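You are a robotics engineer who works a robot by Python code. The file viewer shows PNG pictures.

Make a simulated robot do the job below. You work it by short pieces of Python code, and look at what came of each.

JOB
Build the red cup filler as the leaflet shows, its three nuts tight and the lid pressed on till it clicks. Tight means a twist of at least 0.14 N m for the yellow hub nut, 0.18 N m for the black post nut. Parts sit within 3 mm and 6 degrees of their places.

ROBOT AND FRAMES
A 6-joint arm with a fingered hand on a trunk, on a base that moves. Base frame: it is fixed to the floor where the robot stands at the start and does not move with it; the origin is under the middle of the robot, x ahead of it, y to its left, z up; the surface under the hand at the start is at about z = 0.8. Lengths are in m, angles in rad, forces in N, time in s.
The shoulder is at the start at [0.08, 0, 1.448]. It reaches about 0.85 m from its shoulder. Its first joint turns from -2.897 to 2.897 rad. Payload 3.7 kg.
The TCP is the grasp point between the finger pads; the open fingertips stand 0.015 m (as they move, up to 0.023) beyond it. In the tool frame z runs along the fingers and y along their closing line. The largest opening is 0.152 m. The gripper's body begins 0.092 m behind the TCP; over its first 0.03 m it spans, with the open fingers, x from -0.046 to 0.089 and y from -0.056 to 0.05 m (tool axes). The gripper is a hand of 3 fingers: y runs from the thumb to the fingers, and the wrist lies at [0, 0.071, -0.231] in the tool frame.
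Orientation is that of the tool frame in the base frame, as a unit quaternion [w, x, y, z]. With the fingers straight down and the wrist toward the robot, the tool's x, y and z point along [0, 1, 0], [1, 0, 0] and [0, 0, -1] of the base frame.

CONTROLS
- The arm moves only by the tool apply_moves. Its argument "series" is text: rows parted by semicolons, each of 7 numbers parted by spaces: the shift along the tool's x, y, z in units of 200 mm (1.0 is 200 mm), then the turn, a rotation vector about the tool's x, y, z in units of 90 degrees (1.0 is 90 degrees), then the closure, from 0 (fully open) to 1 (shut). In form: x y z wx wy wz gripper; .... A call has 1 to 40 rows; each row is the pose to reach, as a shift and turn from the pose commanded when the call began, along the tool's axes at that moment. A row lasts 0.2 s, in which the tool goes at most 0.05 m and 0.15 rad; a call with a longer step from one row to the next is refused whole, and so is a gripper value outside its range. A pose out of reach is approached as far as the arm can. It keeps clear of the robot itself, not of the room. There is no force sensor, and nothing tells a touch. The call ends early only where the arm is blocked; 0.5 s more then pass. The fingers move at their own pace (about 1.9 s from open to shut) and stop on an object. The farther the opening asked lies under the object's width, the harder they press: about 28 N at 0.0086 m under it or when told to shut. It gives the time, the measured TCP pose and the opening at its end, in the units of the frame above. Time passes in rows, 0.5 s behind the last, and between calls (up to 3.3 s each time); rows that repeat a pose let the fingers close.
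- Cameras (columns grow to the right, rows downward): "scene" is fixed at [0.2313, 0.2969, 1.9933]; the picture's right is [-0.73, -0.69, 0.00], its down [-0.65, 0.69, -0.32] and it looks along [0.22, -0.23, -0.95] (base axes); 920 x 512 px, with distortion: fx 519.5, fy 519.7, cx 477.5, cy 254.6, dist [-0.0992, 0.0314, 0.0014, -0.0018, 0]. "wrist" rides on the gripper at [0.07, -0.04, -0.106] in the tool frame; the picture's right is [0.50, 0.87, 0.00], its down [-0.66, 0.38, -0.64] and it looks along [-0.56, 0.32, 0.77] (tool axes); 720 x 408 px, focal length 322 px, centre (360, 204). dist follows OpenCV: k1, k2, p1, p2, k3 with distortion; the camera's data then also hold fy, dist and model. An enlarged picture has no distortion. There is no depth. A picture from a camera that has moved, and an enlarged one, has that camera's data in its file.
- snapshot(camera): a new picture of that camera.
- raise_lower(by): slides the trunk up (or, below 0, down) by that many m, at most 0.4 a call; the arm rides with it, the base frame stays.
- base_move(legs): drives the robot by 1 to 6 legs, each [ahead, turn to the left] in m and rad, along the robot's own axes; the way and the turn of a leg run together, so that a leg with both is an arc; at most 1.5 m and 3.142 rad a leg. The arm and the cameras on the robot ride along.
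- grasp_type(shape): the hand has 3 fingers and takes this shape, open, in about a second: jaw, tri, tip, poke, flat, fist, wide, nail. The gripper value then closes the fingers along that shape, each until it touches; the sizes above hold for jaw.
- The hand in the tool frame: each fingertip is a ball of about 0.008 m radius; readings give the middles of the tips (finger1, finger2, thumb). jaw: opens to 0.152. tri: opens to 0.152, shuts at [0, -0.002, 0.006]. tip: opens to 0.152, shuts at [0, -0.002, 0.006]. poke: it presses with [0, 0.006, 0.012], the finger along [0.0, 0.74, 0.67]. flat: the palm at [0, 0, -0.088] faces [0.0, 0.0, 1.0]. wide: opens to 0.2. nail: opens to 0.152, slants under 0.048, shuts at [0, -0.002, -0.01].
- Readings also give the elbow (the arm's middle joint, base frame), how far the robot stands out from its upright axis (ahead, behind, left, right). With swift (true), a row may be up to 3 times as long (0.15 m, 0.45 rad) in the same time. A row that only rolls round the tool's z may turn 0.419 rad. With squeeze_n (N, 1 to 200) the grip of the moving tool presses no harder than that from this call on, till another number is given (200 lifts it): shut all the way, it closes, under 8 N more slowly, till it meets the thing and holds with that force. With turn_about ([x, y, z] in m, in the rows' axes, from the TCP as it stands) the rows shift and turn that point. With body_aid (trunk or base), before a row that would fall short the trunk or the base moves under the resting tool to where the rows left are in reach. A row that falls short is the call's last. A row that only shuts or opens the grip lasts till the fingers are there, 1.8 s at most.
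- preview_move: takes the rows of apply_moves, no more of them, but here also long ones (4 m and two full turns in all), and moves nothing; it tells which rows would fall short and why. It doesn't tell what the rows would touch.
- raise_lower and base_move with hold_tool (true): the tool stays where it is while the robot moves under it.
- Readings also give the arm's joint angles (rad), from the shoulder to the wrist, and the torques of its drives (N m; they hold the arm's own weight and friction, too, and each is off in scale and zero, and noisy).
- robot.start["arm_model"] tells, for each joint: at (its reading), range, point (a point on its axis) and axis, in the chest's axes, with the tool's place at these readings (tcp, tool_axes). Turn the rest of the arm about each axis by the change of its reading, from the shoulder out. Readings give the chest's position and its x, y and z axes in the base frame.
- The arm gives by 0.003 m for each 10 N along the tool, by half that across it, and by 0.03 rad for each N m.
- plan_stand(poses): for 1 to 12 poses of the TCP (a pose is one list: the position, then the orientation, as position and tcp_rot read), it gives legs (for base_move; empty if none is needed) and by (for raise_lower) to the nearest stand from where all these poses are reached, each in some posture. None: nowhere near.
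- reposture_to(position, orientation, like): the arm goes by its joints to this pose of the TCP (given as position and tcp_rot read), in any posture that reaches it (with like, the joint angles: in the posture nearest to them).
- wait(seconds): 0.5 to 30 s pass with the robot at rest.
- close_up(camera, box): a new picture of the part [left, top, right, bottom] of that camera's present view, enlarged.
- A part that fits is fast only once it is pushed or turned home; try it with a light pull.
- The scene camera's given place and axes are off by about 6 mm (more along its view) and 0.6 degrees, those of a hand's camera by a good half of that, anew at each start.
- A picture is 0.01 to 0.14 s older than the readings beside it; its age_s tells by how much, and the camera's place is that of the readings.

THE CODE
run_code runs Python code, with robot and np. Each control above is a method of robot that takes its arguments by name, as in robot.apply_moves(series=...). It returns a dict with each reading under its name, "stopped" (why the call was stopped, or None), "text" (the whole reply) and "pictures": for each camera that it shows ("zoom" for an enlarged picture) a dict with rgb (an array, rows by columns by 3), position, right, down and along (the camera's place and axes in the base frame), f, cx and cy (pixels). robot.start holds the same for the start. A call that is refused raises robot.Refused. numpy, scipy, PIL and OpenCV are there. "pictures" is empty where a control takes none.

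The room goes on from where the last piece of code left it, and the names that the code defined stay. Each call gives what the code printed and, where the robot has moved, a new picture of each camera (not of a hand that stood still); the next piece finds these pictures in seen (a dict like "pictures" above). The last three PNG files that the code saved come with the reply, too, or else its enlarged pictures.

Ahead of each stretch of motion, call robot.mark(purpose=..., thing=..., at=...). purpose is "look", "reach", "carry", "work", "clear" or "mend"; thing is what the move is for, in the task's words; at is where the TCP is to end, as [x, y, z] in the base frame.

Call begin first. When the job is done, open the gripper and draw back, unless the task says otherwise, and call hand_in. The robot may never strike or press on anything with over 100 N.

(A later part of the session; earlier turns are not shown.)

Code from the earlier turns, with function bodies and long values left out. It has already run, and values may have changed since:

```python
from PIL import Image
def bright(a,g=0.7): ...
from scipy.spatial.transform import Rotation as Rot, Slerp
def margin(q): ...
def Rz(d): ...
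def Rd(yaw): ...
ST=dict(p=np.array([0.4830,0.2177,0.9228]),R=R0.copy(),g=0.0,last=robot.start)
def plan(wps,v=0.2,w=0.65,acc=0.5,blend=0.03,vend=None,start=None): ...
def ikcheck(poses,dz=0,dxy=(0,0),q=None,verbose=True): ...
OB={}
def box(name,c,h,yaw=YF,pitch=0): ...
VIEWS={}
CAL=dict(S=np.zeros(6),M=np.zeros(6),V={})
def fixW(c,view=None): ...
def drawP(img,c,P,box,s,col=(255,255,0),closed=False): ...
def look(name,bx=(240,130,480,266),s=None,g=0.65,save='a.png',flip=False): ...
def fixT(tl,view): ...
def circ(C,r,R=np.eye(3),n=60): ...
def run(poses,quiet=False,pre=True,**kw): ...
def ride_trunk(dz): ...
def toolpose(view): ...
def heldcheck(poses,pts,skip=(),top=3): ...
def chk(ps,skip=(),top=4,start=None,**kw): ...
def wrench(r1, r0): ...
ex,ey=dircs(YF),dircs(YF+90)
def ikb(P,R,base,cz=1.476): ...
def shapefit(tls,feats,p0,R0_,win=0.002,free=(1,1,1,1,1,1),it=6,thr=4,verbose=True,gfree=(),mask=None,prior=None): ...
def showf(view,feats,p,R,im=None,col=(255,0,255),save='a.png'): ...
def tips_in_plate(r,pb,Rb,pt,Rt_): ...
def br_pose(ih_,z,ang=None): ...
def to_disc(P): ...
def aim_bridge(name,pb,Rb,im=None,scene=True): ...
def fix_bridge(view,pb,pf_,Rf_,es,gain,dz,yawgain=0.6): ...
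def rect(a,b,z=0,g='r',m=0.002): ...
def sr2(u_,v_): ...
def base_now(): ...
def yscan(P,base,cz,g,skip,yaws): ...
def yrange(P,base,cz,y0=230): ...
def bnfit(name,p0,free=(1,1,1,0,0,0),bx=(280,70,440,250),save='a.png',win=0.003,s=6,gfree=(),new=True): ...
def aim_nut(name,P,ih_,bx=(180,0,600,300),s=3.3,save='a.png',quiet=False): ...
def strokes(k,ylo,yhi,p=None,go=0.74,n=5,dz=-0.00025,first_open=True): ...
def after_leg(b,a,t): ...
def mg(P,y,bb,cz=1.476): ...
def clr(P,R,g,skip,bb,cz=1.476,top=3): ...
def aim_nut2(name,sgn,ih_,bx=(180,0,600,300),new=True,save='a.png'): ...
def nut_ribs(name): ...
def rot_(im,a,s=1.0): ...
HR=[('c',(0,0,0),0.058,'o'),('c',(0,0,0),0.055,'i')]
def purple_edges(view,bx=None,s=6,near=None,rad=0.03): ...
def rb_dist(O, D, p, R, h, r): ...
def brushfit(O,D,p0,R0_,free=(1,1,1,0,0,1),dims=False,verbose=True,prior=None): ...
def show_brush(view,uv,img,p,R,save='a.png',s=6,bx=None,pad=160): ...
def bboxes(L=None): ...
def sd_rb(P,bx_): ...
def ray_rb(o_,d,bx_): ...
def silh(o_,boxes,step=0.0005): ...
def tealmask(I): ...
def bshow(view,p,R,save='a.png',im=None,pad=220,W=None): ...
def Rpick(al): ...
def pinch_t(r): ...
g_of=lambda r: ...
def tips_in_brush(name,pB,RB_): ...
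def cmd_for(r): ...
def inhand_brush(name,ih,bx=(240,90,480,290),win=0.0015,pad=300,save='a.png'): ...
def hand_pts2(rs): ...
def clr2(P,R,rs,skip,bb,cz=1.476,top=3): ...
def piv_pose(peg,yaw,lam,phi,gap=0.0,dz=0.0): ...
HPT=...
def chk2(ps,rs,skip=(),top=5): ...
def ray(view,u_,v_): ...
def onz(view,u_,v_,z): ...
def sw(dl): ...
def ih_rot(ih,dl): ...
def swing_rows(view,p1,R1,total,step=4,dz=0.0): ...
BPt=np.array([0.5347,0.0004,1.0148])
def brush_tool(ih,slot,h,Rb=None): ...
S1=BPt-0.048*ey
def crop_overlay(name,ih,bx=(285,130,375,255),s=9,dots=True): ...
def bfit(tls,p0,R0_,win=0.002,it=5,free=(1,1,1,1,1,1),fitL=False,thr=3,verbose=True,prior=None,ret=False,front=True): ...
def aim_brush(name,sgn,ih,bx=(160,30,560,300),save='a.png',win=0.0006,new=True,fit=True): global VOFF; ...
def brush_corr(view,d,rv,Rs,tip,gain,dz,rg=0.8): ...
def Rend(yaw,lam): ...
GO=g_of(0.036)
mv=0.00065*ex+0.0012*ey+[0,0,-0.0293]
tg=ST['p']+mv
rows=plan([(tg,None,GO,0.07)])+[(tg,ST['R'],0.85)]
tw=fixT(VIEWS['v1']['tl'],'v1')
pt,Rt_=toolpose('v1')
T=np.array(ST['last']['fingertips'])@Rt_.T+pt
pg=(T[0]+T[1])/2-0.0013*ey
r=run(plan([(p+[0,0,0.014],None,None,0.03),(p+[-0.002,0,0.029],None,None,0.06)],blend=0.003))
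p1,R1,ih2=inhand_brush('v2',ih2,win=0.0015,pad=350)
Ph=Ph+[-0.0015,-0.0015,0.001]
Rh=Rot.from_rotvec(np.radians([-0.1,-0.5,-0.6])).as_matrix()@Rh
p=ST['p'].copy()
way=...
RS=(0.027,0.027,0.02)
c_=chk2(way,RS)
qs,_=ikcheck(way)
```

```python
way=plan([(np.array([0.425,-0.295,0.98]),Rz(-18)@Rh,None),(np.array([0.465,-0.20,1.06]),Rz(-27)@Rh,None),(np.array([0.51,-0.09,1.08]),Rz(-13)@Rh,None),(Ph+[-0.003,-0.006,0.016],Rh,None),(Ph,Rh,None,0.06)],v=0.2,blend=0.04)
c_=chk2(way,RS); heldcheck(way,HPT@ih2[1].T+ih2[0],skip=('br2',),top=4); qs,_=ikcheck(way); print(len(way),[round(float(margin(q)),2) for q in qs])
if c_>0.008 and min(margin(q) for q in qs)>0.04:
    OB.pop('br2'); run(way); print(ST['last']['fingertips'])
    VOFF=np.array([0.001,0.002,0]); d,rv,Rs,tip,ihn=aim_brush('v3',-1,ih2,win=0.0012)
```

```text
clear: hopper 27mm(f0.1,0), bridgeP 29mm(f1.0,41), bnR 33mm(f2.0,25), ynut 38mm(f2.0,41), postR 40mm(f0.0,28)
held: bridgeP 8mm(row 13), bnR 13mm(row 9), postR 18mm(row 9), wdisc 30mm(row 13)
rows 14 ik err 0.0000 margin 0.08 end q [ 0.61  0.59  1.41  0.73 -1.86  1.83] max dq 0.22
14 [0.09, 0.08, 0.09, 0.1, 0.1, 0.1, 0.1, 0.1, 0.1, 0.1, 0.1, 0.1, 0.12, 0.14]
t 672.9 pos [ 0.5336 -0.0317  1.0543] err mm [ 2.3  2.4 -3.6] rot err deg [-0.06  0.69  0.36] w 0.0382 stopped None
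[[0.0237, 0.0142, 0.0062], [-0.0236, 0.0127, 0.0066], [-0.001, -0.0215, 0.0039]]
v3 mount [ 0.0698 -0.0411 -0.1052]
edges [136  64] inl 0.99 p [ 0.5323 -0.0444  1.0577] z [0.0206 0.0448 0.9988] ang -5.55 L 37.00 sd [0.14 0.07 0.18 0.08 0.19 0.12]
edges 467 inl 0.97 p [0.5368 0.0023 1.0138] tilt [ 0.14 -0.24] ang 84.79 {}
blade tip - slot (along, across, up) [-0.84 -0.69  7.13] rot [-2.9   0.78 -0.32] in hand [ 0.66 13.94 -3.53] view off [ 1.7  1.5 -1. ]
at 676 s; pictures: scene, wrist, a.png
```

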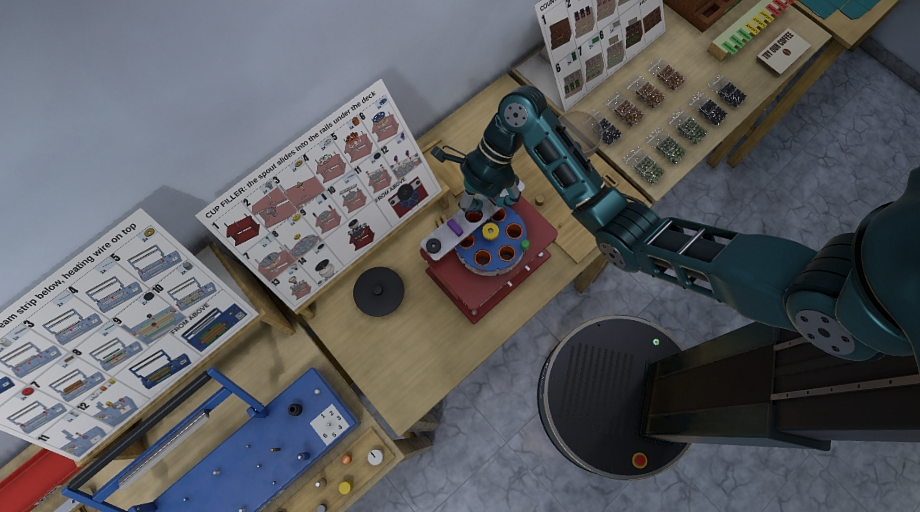

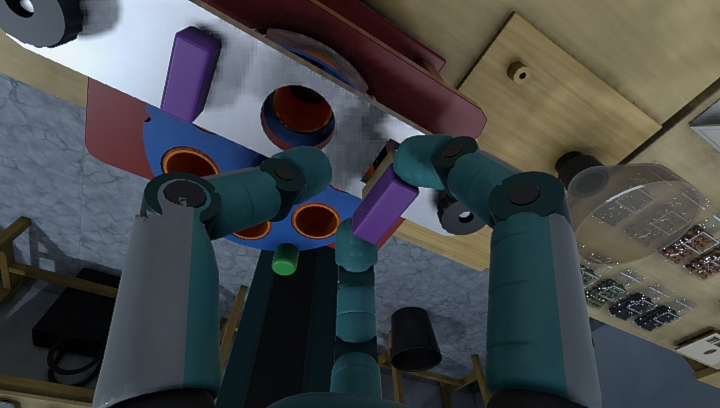

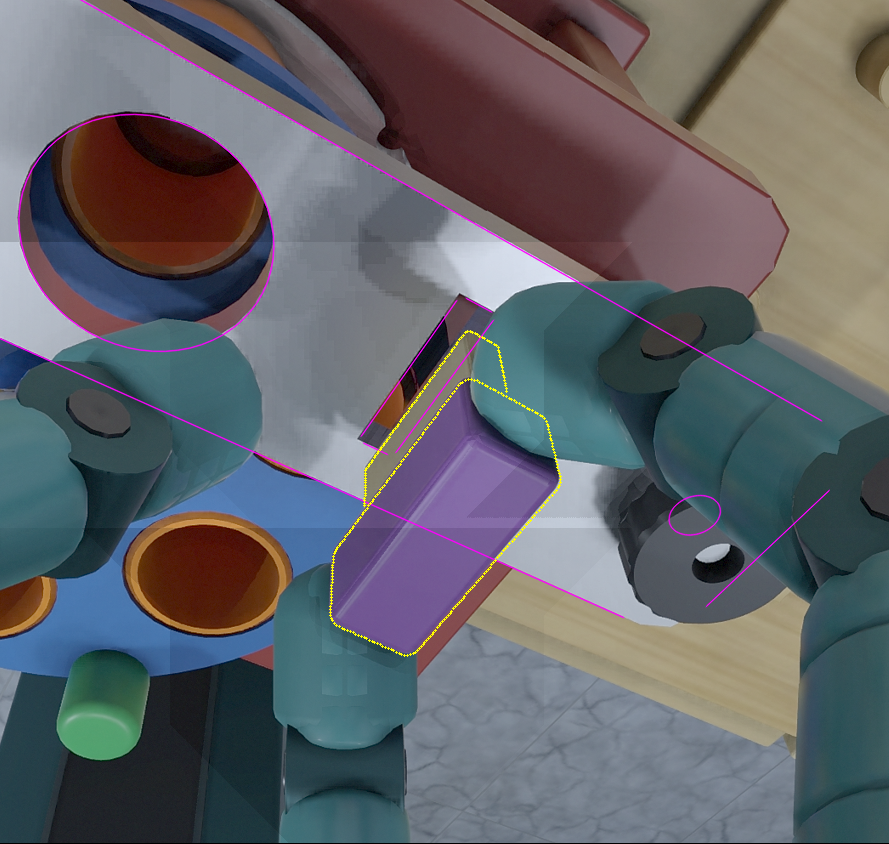

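```python
ih2=ihn
P_,R_=brush_corr('v3',d,rv,Rs,tip,0.8,-0.004,rg=0.9)
run(plan([(P_,R_,None,0.03)]))
d,rv,Rs,tip,ihn=aim_brush('v4',-1,ih2)
```

```text
t 678.6 pos [ 0.5332 -0.0323  1.0525] err mm [ 1.8  2.8 -2.1] rot err deg [-0.    0.7   0.03] w 0.0382 stopped None
v4 mount [ 0.0698 -0.0414 -0.105 ]
edges [139  59] inl 0.99 p [ 0.5317 -0.0451  1.0554] z [0.0039 0.0007 1.    ] ang -5.35 L 37.00 sd [0.17 0.07 0.2  0.09 0.23 0.12]
edges 457 inl 0.95 p [0.5359 0.0023 1.0145] tilt [ 0.35 -0.21] ang 84.81 {}
blade tip - slot (along, across, up) [-0.03  0.39  4.12] rot [-0.24 -0.15 -0.15] in hand [ 0.69 13.81 -3.49] view off [ 0.8  1.5 -0.3]
at 681 s; pictures: scene, wrist, a.png
```

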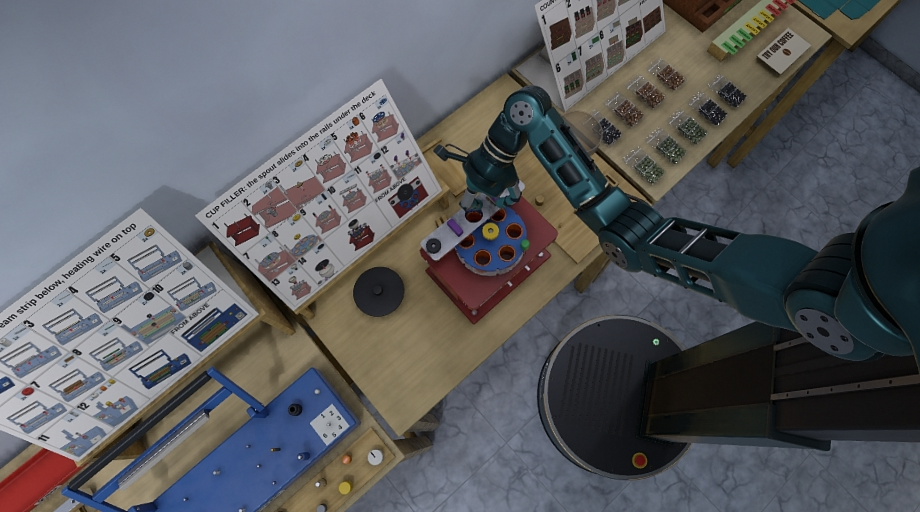

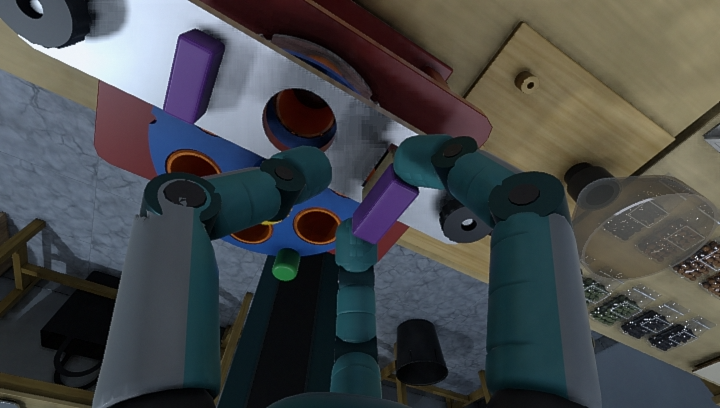

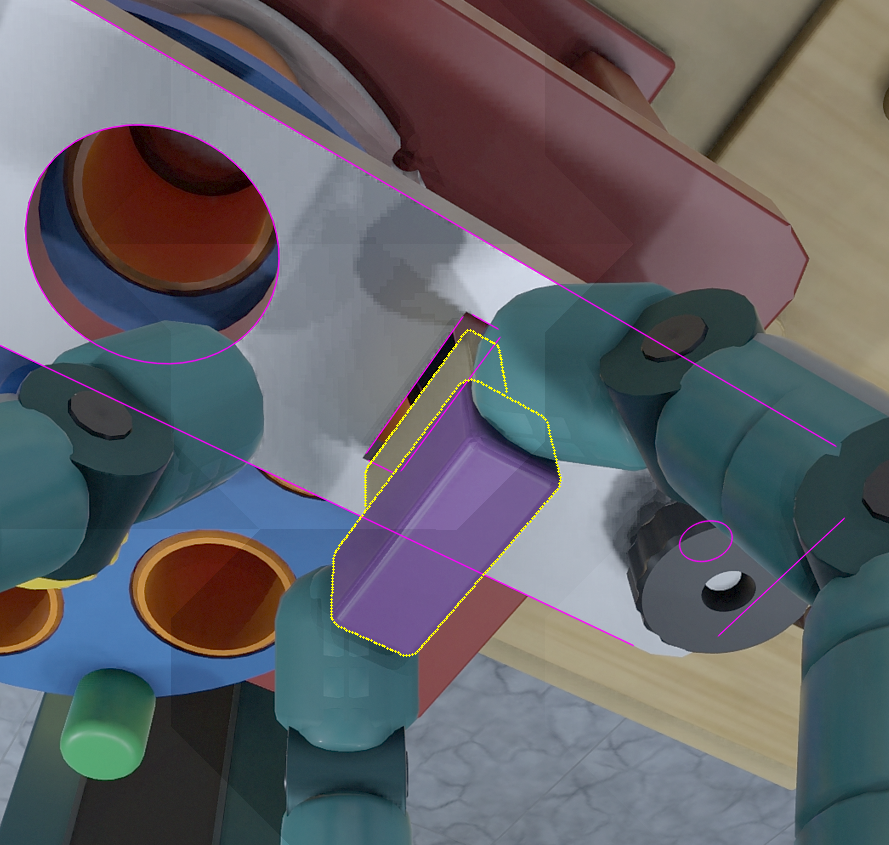

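```python
ih2=ihn; rf=ST['last']; p=ST['p'].copy()
r=run(plan([(p-0.00035*ey+[0,0,-0.002],None,None,0.02),(p-0.00035*ey+[0,0,-0.0085],None,None,0.02)],blend=0.001)); wrench(r,rf); print(r['fingertips'])
d,rv,Rs,tip,ihn=aim_brush('v5',-1,ih2,fit=False)
```

```text
t 684.1 pos [ 0.5333 -0.0315  1.0446] err mm [ 1.9  3.9 -1.5] rot err deg [0.   0.81 0.03] w 0.0382 stopped None
dtau [ 0.02 -0.32  0.23 -0.09  0.03  0.  ] wrench [-1.81  1.33  0.21 -0.41 -0.38 -0.21] | regularised [-0.02 -0.23 -0.08 -0.02  0.   -0.02]
[[0.0237, 0.0142, 0.0062], [-0.0236, 0.0127, 0.0066], [-0.001, -0.0215, 0.0039]]
v5 mount [ 0.0701 -0.0408 -0.1051]
edges 413 inl 0.95 p [0.5361 0.0023 1.0144] tilt [ 0.32 -0.15] ang 84.81 {}
blade tip - slot (along, across, up) [ 0.18  0.22 -3.61] rot [-0.32 -0.03 -0.13] in hand [ 0.69 13.81 -3.49] view off [ 1.   1.4 -0.4]
at 687 s; pictures: scene, wrist, a.png
```

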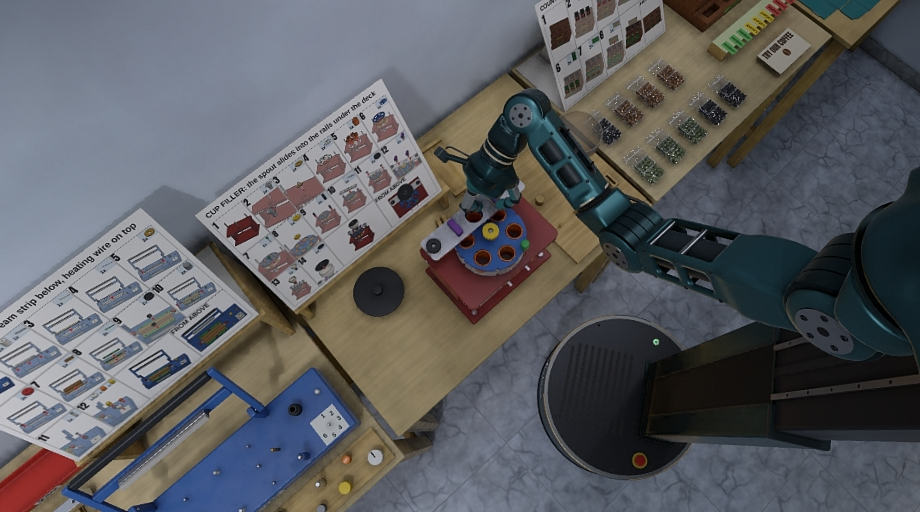

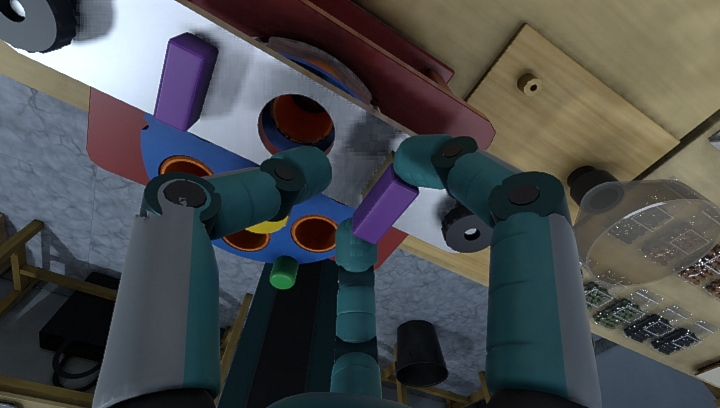

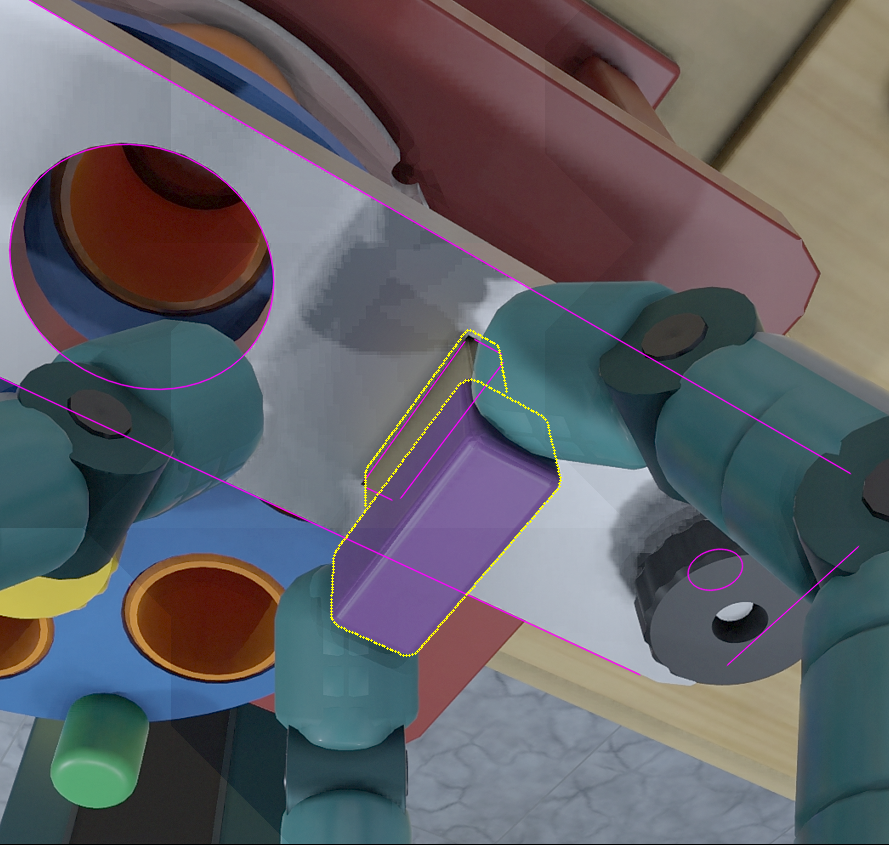

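```python
tg=ST['p']-0.0002*ey+[0,0,-0.0118]
r=run(plan([(tg,None,None,0.03)])); wrench(r,rf)
d,rv,Rs,tip,ihn=aim_brush('v6',-1,ih2,fit=False,save=None)
robot.mark(purpose='clear',thing='second purple brush',at=[float(v) for v in tg+[0,0,0.04]])
r=run([(tg,ST['R'],g_of(0.036))]); print(r['fingertips'])
pt,Rt_=toolpose('v6'); ihd=(ih2[0]+Rt_.T@np.array([0,0,-(0.021+d[2])]),ih2[1])
d,rv,Rs,tip,ihn=aim_brush('v7',-1,ihd,win=0.001)
```

```text
t 691.2 pos [ 0.5339 -0.0333  1.0333] err mm [ 2.5  2.3 -1. ] rot err deg [-0.11  0.93  0.15] w 0.0382 stopped None
dtau [-0.03 -0.44  0.56 -0.07  0.03  0.01] wrench [-3.71  2.83  1.14 -0.78 -0.77 -0.41] | regularised [-0.13 -0.19  0.47 -0.03 -0.   -0.03]
v6 mount [ 0.0686 -0.0422 -0.1047]
edges 394 inl 0.93 p [0.5354 0.0026 1.0144] tilt [ 0.12 -0.01] ang 84.98 {}
blade tip - slot (along, across, up) [  0.36   0.06 -15.69] rot [-0.17  0.15 -0.25] in hand [ 0.69 13.81 -3.49] view off [ 0.2  1.8 -0.4]
t 694.7 pos [ 0.534  -0.0333  1.0338] err mm [ 2.6  2.3 -0.5] rot err deg [-0.11  0.82  0.14] w 0.0559 stopped None
[[0.0325, 0.0178, 0.0062], [-0.0318, 0.0184, 0.0064], [0.0, -0.0362, 0.0068]]
v7 mount [ 0.0687 -0.0422 -0.1045]
edges [198  74] inl 0.89 p [ 0.5311 -0.0449  1.0302] z [0.0244 0.0091 0.9997] ang -4.94 L 37.00 sd [0.13 0.06 0.18 0.1  0.32 0.16]
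edges 413 inl 0.95 p [0.5355 0.0026 1.0147] tilt [ 0.07 -0.04] ang 84.96 {}
blade tip - slot (along, across, up) [ -1.03  -0.11 -21.43] rot [-0.68  1.28  0.11] in hand [-0.22 13.91  2.28] view off [ 0.3  1.7 -0.1]
at 695 s; pictures: scene, wrist, a.png
```

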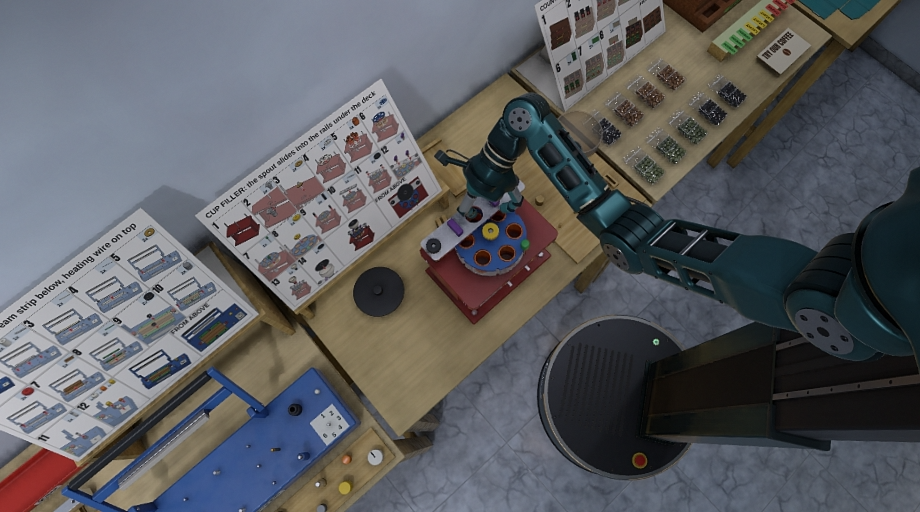

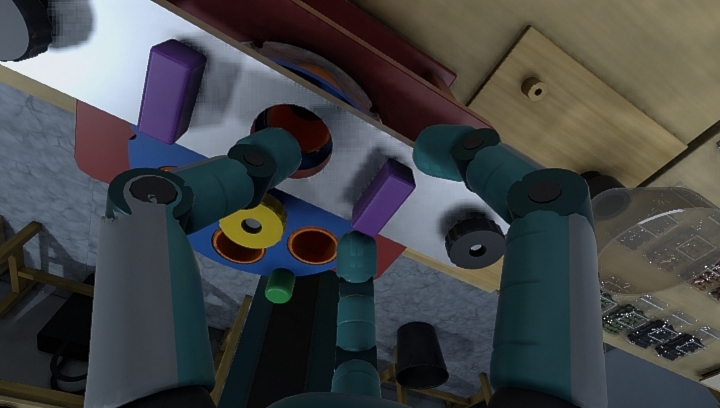

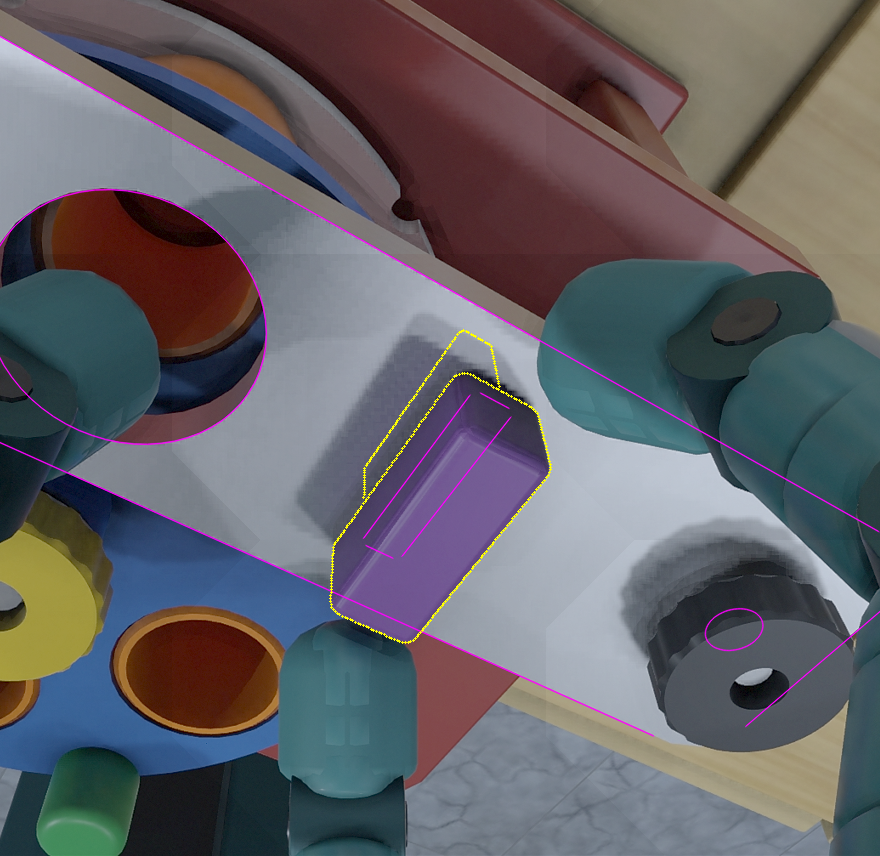

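```python
box('brR',S1+[0,0,0.008],(0.018,0.007,0.008))
def hopper_model(zt=0.124):
    return [('c',(0,0,0),0.058,'o'),('c',(0,0,0),0.055,'i'),('c',(0,0,-0.027),0.058,'cy'),('c',(0,0,-0.074),0.024,'ct'),('c',(0,0,-0.103),0.024,'cb'),('c',(0,0,-0.103),0.018,'nt'),('c',(0,0,-zt),0.018,'nb')]
HM=hopper_model(); ims=[]
for n,bx,pp_ in (('u4',(380,0,640,130),[0.5295,-0.3395,0.9325]),('u7',(360,0,620,130),[0.529,-0.338,0.9335])):
    V=VIEWS[n]; c=fixW(V['c'],n); s=5
    im=bright(np.array(Image.fromarray(V['c']['rgb'][bx[1]:bx[3],bx[0]:bx[2]]).resize(((bx[2]-bx[0])*s,(bx[3]-bx[1])*s),Image.BICUBIC)),0.55).copy()
    for f_ in HM:
        drawP(im,c,circ(np.array(pp_)+f_[1],f_[2]),(bx[0]-0.5,bx[1]-0.5),s,(255,0,255))
    ims.append(im)
Image.fromarray(np.concatenate(ims,0)).save('a.png')
```

```text
at 695 s; pictures: a.png
```

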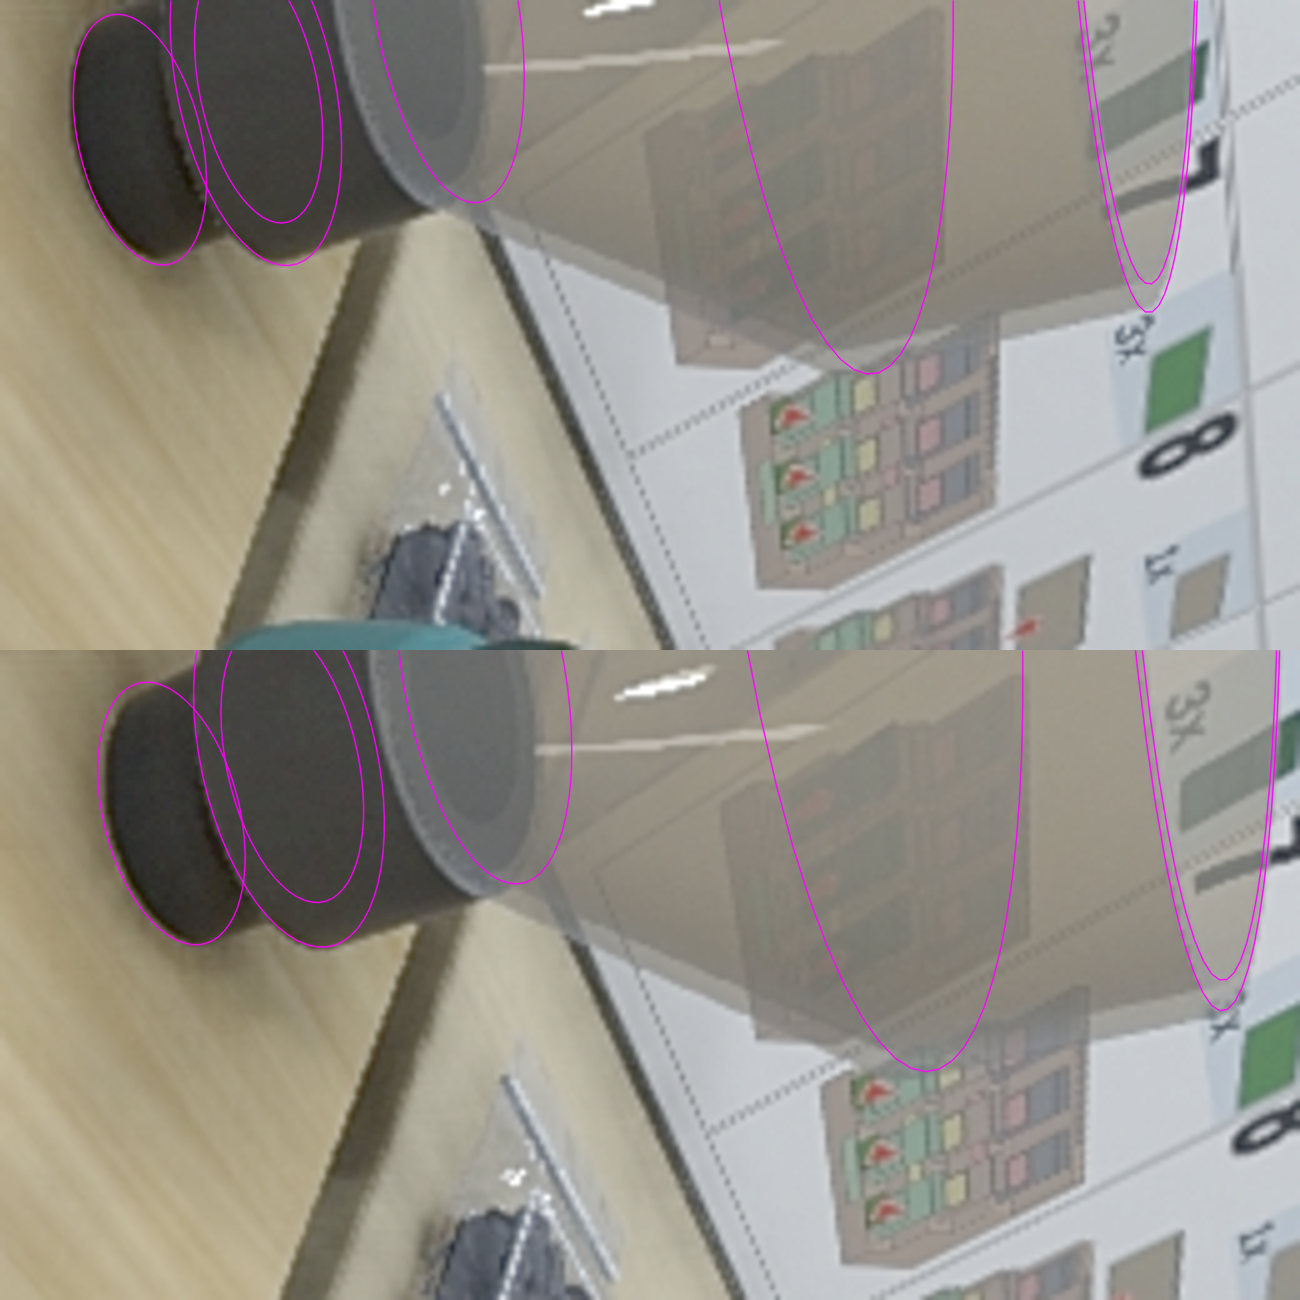

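```python
b=base_now(); print(b)
def yr(P,bb,cz=1.4766,lo=100,hi=330,m=0.06):
    ok=[y for y in range(lo,hi,4) if (lambda q,e: e<5e-4 and margin(q)>m and q[3]>0.45 and q[6]>0)(*ikb(P,Rd(y),bb,cz))]
    return (min(ok),max(ok)) if ok else None
HPk=np.array([0.5295,-0.342,0.925]); LIDP=np.array([0.6276,0.2327,0.828])
for a,t in [(0,0),(-0.03,0),(-0.06,0),(-0.09,0),(-0.06,-0.3),(-0.06,0.3)]:
    bb=after_leg(b,a,t)
    print((a,t),np.round(bb,3),'pick',yr(HPk,bb),yr(HPk+[0,0,0.04],bb),'place',[yr(np.array([0.535,0.0005,z]),bb,lo=180) for z in (1.11,1.14,1.165)])
```

```text
(np.float64(-0.0227), np.float64(-0.1053), np.float64(30.27293477089173))
(0, 0) [-0.023 -0.105 30.273] pick (160, 196) (160, 216) place [(204, 264), (204, 256), (204, 248)]
(-0.03, 0) [-0.049 -0.12  30.273] pick (160, 180) (164, 204) place [(204, 276), (204, 268), (204, 260)]
(-0.06, 0) [-0.075 -0.136 30.273] pick None (164, 192) place [(204, 288), (204, 280), (204, 272)]
(-0.09, 0) [-0.1   -0.151 30.273] pick None None place [(204, 284), (204, 288), (204, 292)]
(-0.06, -0.3) [-0.078 -0.127 13.084] pick (164, 172) (164, 204) place [(204, 288), (208, 280), (208, 272)]
(-0.06, 0.3) [-0.069 -0.143 47.462] pick None (164, 168) place [(204, 300), (204, 284), (204, 276)]
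at 695 s; pictures: none, as the robot has not moved
```

```python
p=ST['p'].copy(); GH=0.03; YH=186
hov=np.array([0.5295-0.002,-0.342-0.0025,0.961])
way=plan([(p+[0,0,0.035],None,None,0.1),(np.array([0.53,-0.19,1.065]),Rd(222),0.25),(hov+[0,0.01,0.05],Rd(YH+4),GH),(hov,Rd(YH),GH,0.1)],v=0.22,blend=0.04)
chk(way,top=6); qs,_=ikcheck(way); print(len(way),[round(float(margin(q)),2) for q in qs])
for y in (170,178,186,194): print(y,clr(np.array([0.5295,-0.342,0.925]),Rd(y),GH,('hopper','hcone1'),b))
```

```text
rows 51 ik err 0.0000 margin 0.14 end q [ 1.14  0.67  0.88  0.51 -1.05  2.28] max dq 0.03
clear: brR 5mm(f0.0,row 0), bridgeP 8mm(f1.0,row 0), hopper 21mm(f2.0,row 50), ynut 26mm(f2.0,row 0), wdisc 29mm(f1.0,row 0), brL 30mm(f2.0,row 0)
rows 17 ik err 0.0000 margin 0.14 end q [ 1.14  0.67  0.88  0.51 -1.05  2.28] max dq 0.09
17 [0.18, 0.14, 0.14, 0.17, 0.21, 0.24, 0.28, 0.32, 0.38, 0.45, 0.54, 0.63, 0.68, 0.67, 0.69, 0.71, 0.72]
170 e 0.0 mg 0.42 q3 0.77 [(45, 'hcone2:f1.0'), (63, 'hneck:f1.0'), (102, 'tray:f1.0')]
178 e 0.0 mg 0.63 q3 0.72 [(45, 'hcone2:f1.0'), (63, 'hneck:f1.0'), (102, 'tray:f1.0')]
186 e 0.0 mg 0.61 q3 0.64 [(45, 'hcone2:f1.0'), (63, 'hneck:f1.0'), (101, 'bh1:f1.0')]
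194 e 0.0 mg 0.49 q3 0.53 [(45, 'hcone2:f1.0'), (63, 'hneck:f1.0'), (97, 'bh1:f1.0')]
at 695 s; pictures: none, as the robot has not moved
```

```python
robot.mark(purpose='reach',thing='clear hopper',at=[0.5295,-0.342,0.925])
run(way)
look('h2',(120,0,600,400),s=2.8,g=0.6,save=None); CAL['V']['h2']=np.zeros(6); tw=fixT(VIEWS['h2']['tl'],'h2')
notteal=lambda I: tealmask(I**(1/0.6)/255**(1/0.6-1)).mean(1)<0.1
ph,Rh_=shapefit([tw],HR,np.array([0.5295,-0.341,0.933]),np.eye(3),win=0.0014,free=(1,1,1,0,0,0),it=6,thr=2,mask=notteal)
ph,Rh_=shapefit([tw],HR,ph,np.eye(3),win=0.0007,free=(1,1,1,1,1,0),it=4,thr=2,mask=notteal)
HM=[('c',(0,0,0),0.058,'o'),('c',(0,0,0),0.055,'i'),('c',(0,0,-0.079),0.024,'ct'),('c',(0,0,-0.079),0.0145,'bt'),('c',(0,0,-0.1035),0.024,'cb'),('c',(0,0,-0.124),0.0145,'bb')]
showf('h2',HM,ph,Rh_); pt,Rt_=toolpose('h2'); print('rim - tcp',(ph-pt)*1000,'lean',np.degrees(-Rt_[:2,2]))
```

```text
t 698.5 pos [ 0.5304 -0.3413  0.9597] err mm [ 2.9  3.2 -1.3] rot err deg [0.29 0.66 0.32] w 0.1465 stopped None
h2 mount [ 0.0686 -0.0398 -0.1049]
edges 360 inl 1.00 p [ 0.5291 -0.3406  0.9342] tilt [0. 0.] ang 0.00 {}
edges 360 inl 1.00 p [ 0.5291 -0.3406  0.9342] tilt [ 0.05 -0.06] ang 0.00 {}
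rim - tcp [ -0.7236  -1.3839 -25.2225] lean [ 0.5858 -0.3488]
at 699 s; pictures: scene, wrist, a.png
```

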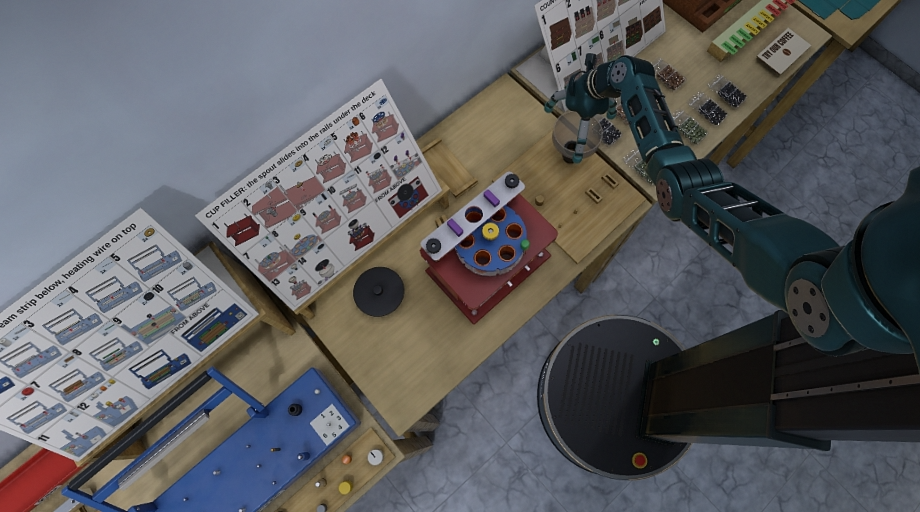

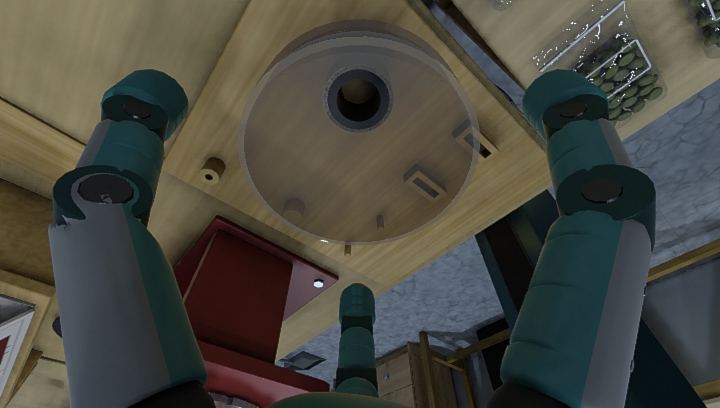

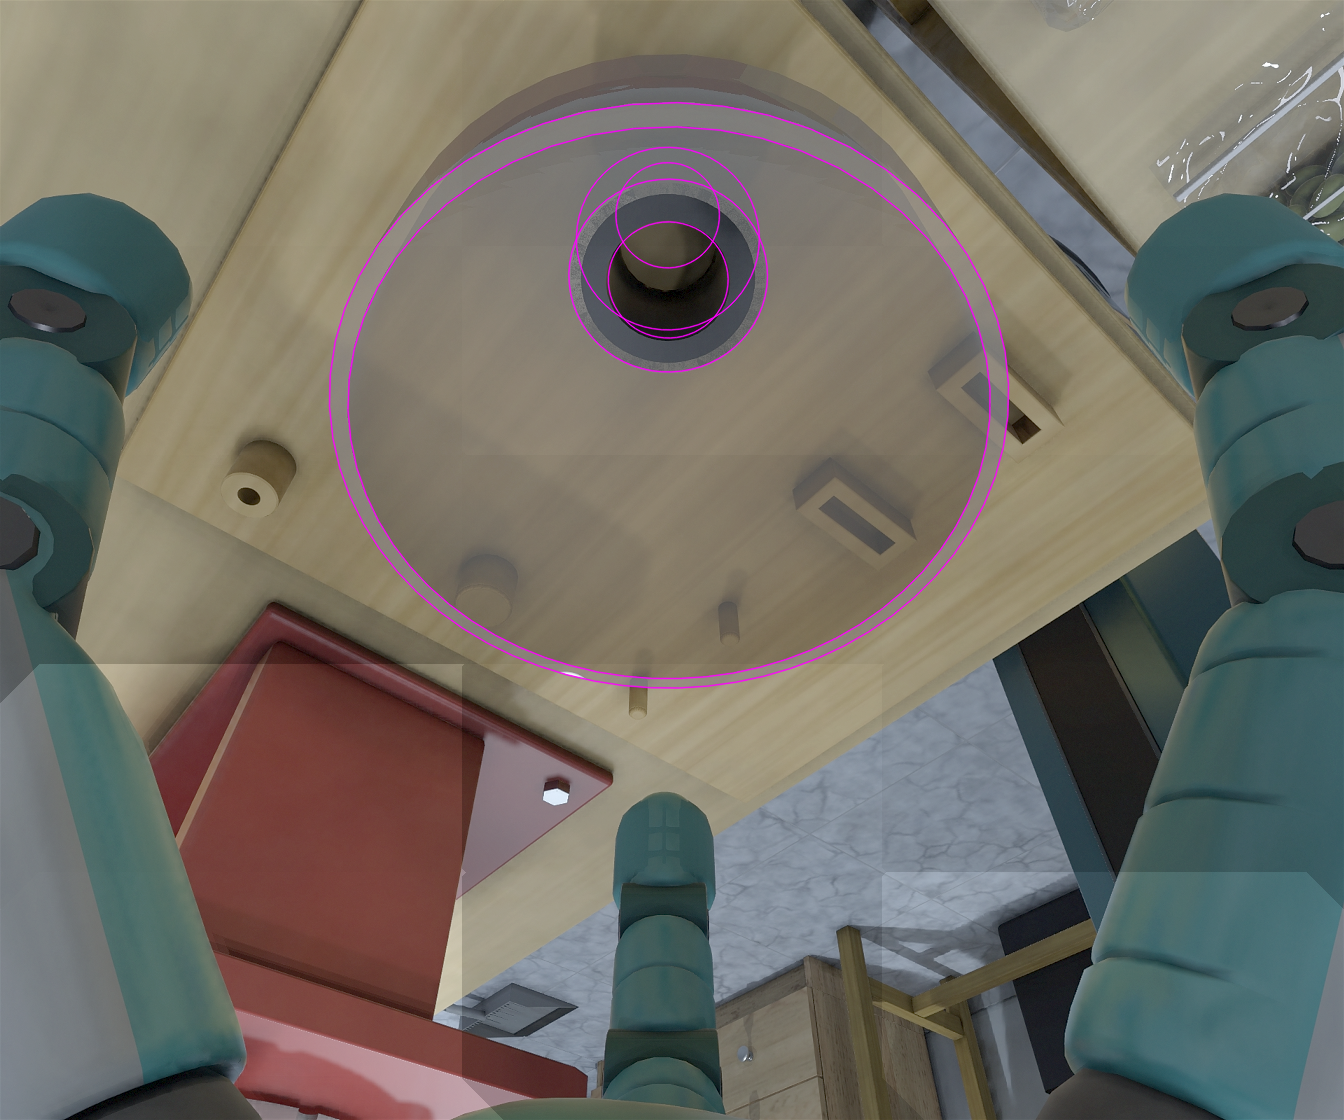

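```python
tg=ST['p']+[-0.0006,-0.0012,-0.0332]
Rn_=Rot.from_rotvec(np.radians([-0.25,-0.5,0])).as_matrix()@ST['R']
rows=plan([(tg,Rn_,0.08,0.08)])+[(tg,Rn_,1.0)]
r=run(rows,squeeze_n=16); print(r['fingertips'],[round(np.hypot(*f[:2]),4) for f in r['fingertips']])
HM=[('c',(0,0,0),0.058,'o'),('c',(0,0,0),0.055,'i'),('c',(0,0,-0.079),0.0208,'ci'),('c',(0,0,-0.079),0.0147,'bt')]
def hop_fit(name,p0,R0_=np.eye(3),new=True,save='a.png',gfree=(),win=0.0014):
    if new: look(name,(120,0,600,400),s=2.8,g=0.6,save=None)
    CAL['V'][name]=np.zeros(6); tw=fixT(VIEWS[name]['tl'],name); pt,Rt_=toolpose(name)
    if isinstance(p0,tuple): R0_=Rt_@p0[1]; p0=pt+Rt_@p0[0]
    ph,Rh_=shapefit([tw],HM[:2],p0,R0_,win=win,free=(1,1,1,0,0,0),it=5,thr=2,mask=notteal,verbose=False)
    ph,Rh_=shapefit([tw],HM[:2],ph,Rh_,win=0.0007,free=(1,1,1,1,1,0),it=3,thr=2,mask=notteal)
    ph,Rh_=shapefit([tw],HM,ph,Rh_,win=0.0009,free=(1,1,1,1,1,0),it=4,thr=2,mask=notteal,gfree=gfree)
    im=showf(name,HM,ph,Rh_,save=save); ih=(Rt_.T@(ph-pt),Rt_.T@Rh_); print('in hand',(ih[0]*1000).round(2),np.degrees(ih[1][:2,2]).round(2))
    return ph,Rh_,ih
# collar depth from the view in which the hopper stood upright
tw=fixT(VIEWS['h2']['tl'],'h2')
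pc,_=shapefit([tw],[('c',(0,0,0),0.0208,'ci'),('c',(0,0,0),0.0147,'bt')],ph+[0,0,-0.079],np.eye(3),win=0.001,free=(1,1,0,0,0,0),it=5,thr=2,gfree=('ci','bt'))
print('collar centre - rim',(pc-ph)*1000)
ph2,Rh2,ihH=hop_fit('h3',ph)
```

```text
t 701.2 pos [ 0.5295 -0.3413  0.9278] err mm [ 2.6  4.4 -0. ] rot err deg [0.15 0.74 0.48] w 0.1092 stopped None
[[0.0536, 0.0314, 0.006], [-0.0541, 0.0304, 0.0062], [-0.0005, -0.0637, 0.0066]] [np.float64(0.0621), np.float64(0.0621), np.float64(0.0637)]
edges 312 inl 1.00 p [ 0.5287 -0.3403  0.8552] tilt [0. 0.] ang 0.00 {'ci': 0.27, 'bt': 0.31}
collar centre - rim [ -0.318    0.3789 -79.    ]
h3 mount [ 0.0704 -0.0397 -0.1046]
edges 322 inl 0.99 p [ 0.5301 -0.3407  0.9341] tilt [0.4  0.15] ang -0.00 {}
edges 514 inl 0.89 p [ 0.53   -0.3407  0.9341] tilt [0.38 0.06] ang 0.00 {}
in hand [-0.27 -1.15 -6.86] [-0.01 -0.17]
at 701 s; pictures: scene, wrist, a.png
```

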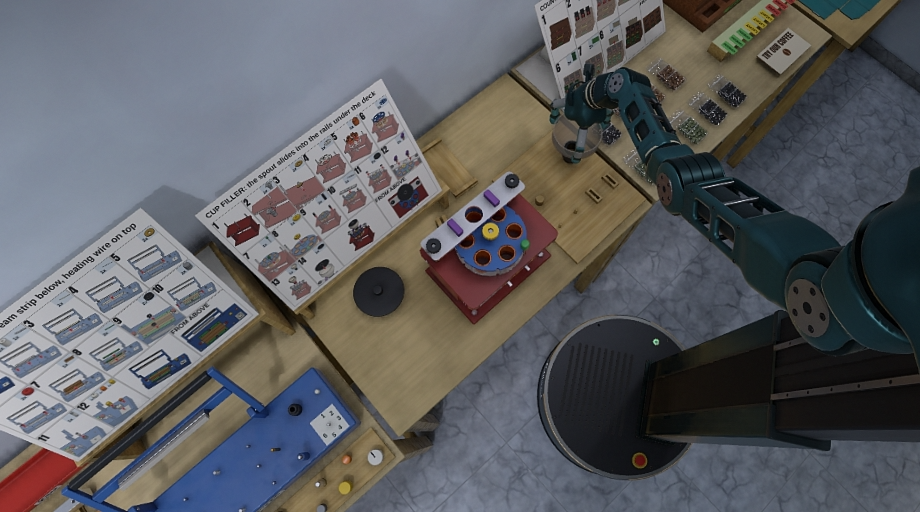

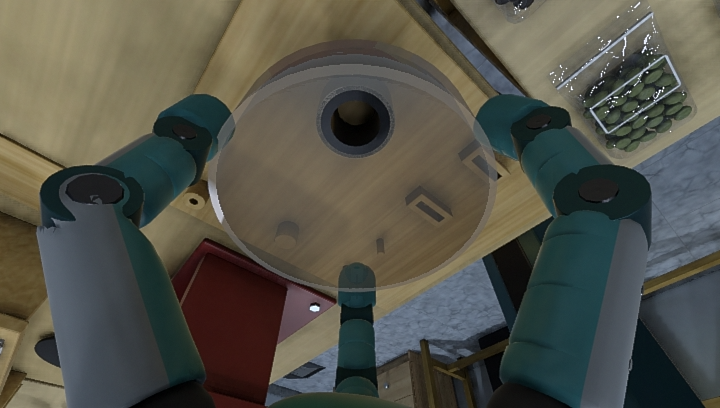

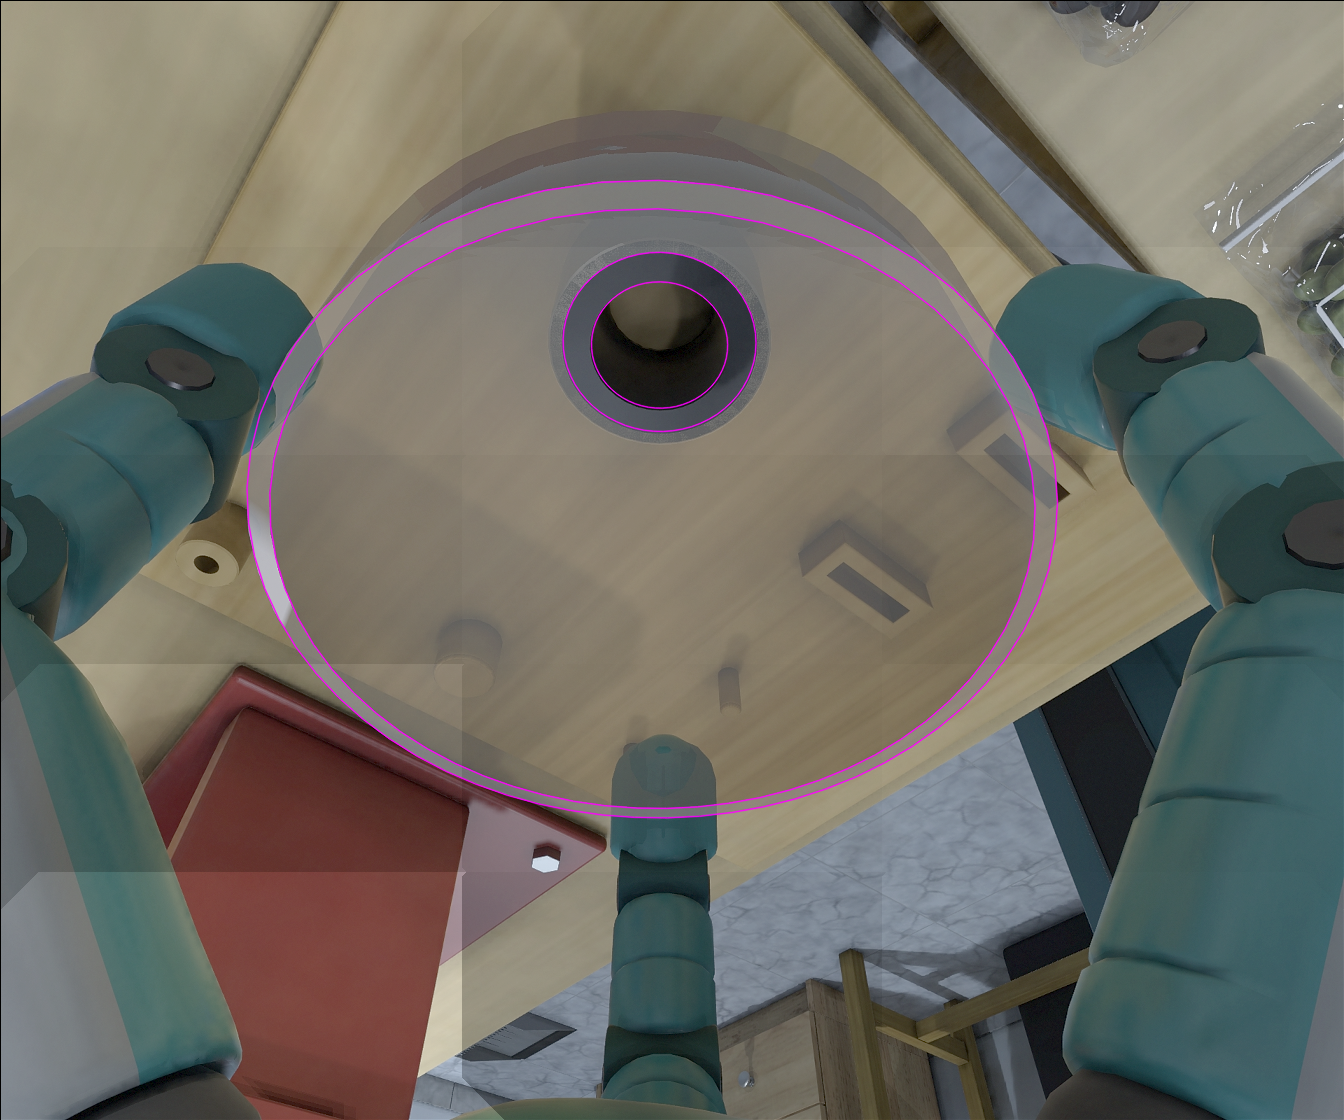

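```python
HM=[('c',(0,0,0),0.058,'o'),('c',(0,0,0),0.055,'i'),('c',(0,0,-0.079),0.021,'ci'),('c',(0,0,-0.079),0.015,'bt')]
ph2,Rh2,ihH=hop_fit('h3',ph,new=False,save=None)
HOB={n:OB.pop(n) for n in ('hopper','hcone1','hcone2','hneck')}
aa=np.arange(0,6.28,0.3); HPTS=np.vstack([np.stack([r_*np.cos(aa),r_*np.sin(aa),0*aa+z],1) for r_,z in ((0.058,0),(0.058,-0.028),(0.041,-0.053),(0.024,-0.079),(0.024,-0.1035),(0.018,-0.124))])
def hop_tool(ih,yaw,h):
    R=Rd(yaw); a=R@ih[1][:,2]; R=Rot.from_rotvec(np.cross(a,[0,0,1])).as_matrix()@R
    return BPt+[0,0,0.124+h]-R@ih[0],R
Ph,Rh=hop_tool(ihH,224,0.008); Ph=Ph+[-0.001,-0.002,0.001]; Rh=Rot.from_rotvec(np.radians([-0.15,-0.55,0])).as_matrix()@Rh
p=ST['p'].copy()
up=plan([(p+[0,0,0.03],None,None,0.05)],vend=0.05)
way=plan([(p+[0,0,0.032],None,None,0.05),(np.array([0.535,-0.30,1.08]),Rd(194),None),(np.array([0.555,-0.17,1.165]),Rd(208),None),(Ph+[0.012,-0.02,0.022],Rh,None),(Ph,Rh,None,0.06)],v=0.2,blend=0.03)
c_=chk2(way,(0.062,)*3); heldcheck(way[3:],HPTS@ihH[1].T+ihH[0],top=5); qs,_=ikcheck(way); print(len(way),[round(float(margin(q)),2) for q in qs])
print(np.array([w[0]-p for w in way[:7]]).round(4))
```

```text
edges 322 inl 0.99 p [ 0.5301 -0.3407  0.9341] tilt [0.4  0.15] ang -0.00 {}
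edges 515 inl 0.99 p [ 0.53   -0.3406  0.9339] tilt [ 0.55 -0.07] ang 0.00 {}
in hand [-0.35 -1.13 -6.69] [ 0.15 -0.32]
clear: brR 97mm(f0.0,56), brL 99mm(f2.0,56), bnR 103mm(f0.0,56), ynut 104mm(f1.0,56), tray 107mm(f1.0,0)
held: bridgeP 9mm(row 15), brR 11mm(row 13), ynut 15mm(row 15), bnR 18mm(row 10), postR 22mm(row 9)
rows 19 ik err 0.0000 margin 0.21 end q [ 0.5   0.6   1.75  0.45 -1.75  2.62] max dq 0.14
19 [0.72, 0.76, 0.73, 0.71, 0.66, 0.61, 0.55, 0.46, 0.39, 0.32, 0.26, 0.23, 0.22, 0.21, 0.21, 0.22, 0.23, 0.24, 0.26]
[[0.     0.     0.0087]
 [0.     0.     0.0184]
 [0.0001 0.0007 0.0279]
 [0.0006 0.0036 0.0412]
 [0.0026 0.0147 0.0706]
 [0.005  0.0284 0.1066]
 [0.0077 0.0436 0.1413]]
at 701 s; pictures: none, as the robot has not moved
```

```python
robot.mark(purpose='carry',thing='clear hopper',at=[0.5347,0.0004,1.1115])
way=plan([(p+[0,0,0.04],None,None,0.06),(np.array([0.535,-0.30,1.08]),Rd(194),None),(np.array([0.555,-0.17,1.167]),Rd(208),None),(Ph+[0.012,-0.02,0.024],Rh,None),(Ph,Rh,None,0.06)],v=0.2,blend=0.03)
r=run(way); print(r['fingertips'])
ph2,Rh2,ihH2=hop_fit('h4',ihH)
```

```text
t 705.5 pos [0.5367 0.0015 1.1391] err mm [ 3.5  4.1 -2. ] rot err deg [-0.1   0.56  0.2 ] w 0.1074 stopped None
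[[0.0536, 0.0314, 0.006], [-0.0541, 0.0304, 0.0062], [0.0006, -0.0623, 0.0057]]
h4 mount [ 0.0686 -0.0394 -0.1052]
edges 246 inl 0.99 p [0.5355 0.0034 1.1457] tilt [-0.04  0.57] ang 37.84 {}
edges 449 inl 0.97 p [0.5354 0.0034 1.1456] tilt [0.21 0.48] ang 37.84 {}
in hand [-0.25 -1.32 -6.48] [ 0.1  -0.65]
at 705 s; pictures: scene, wrist, a.png
```

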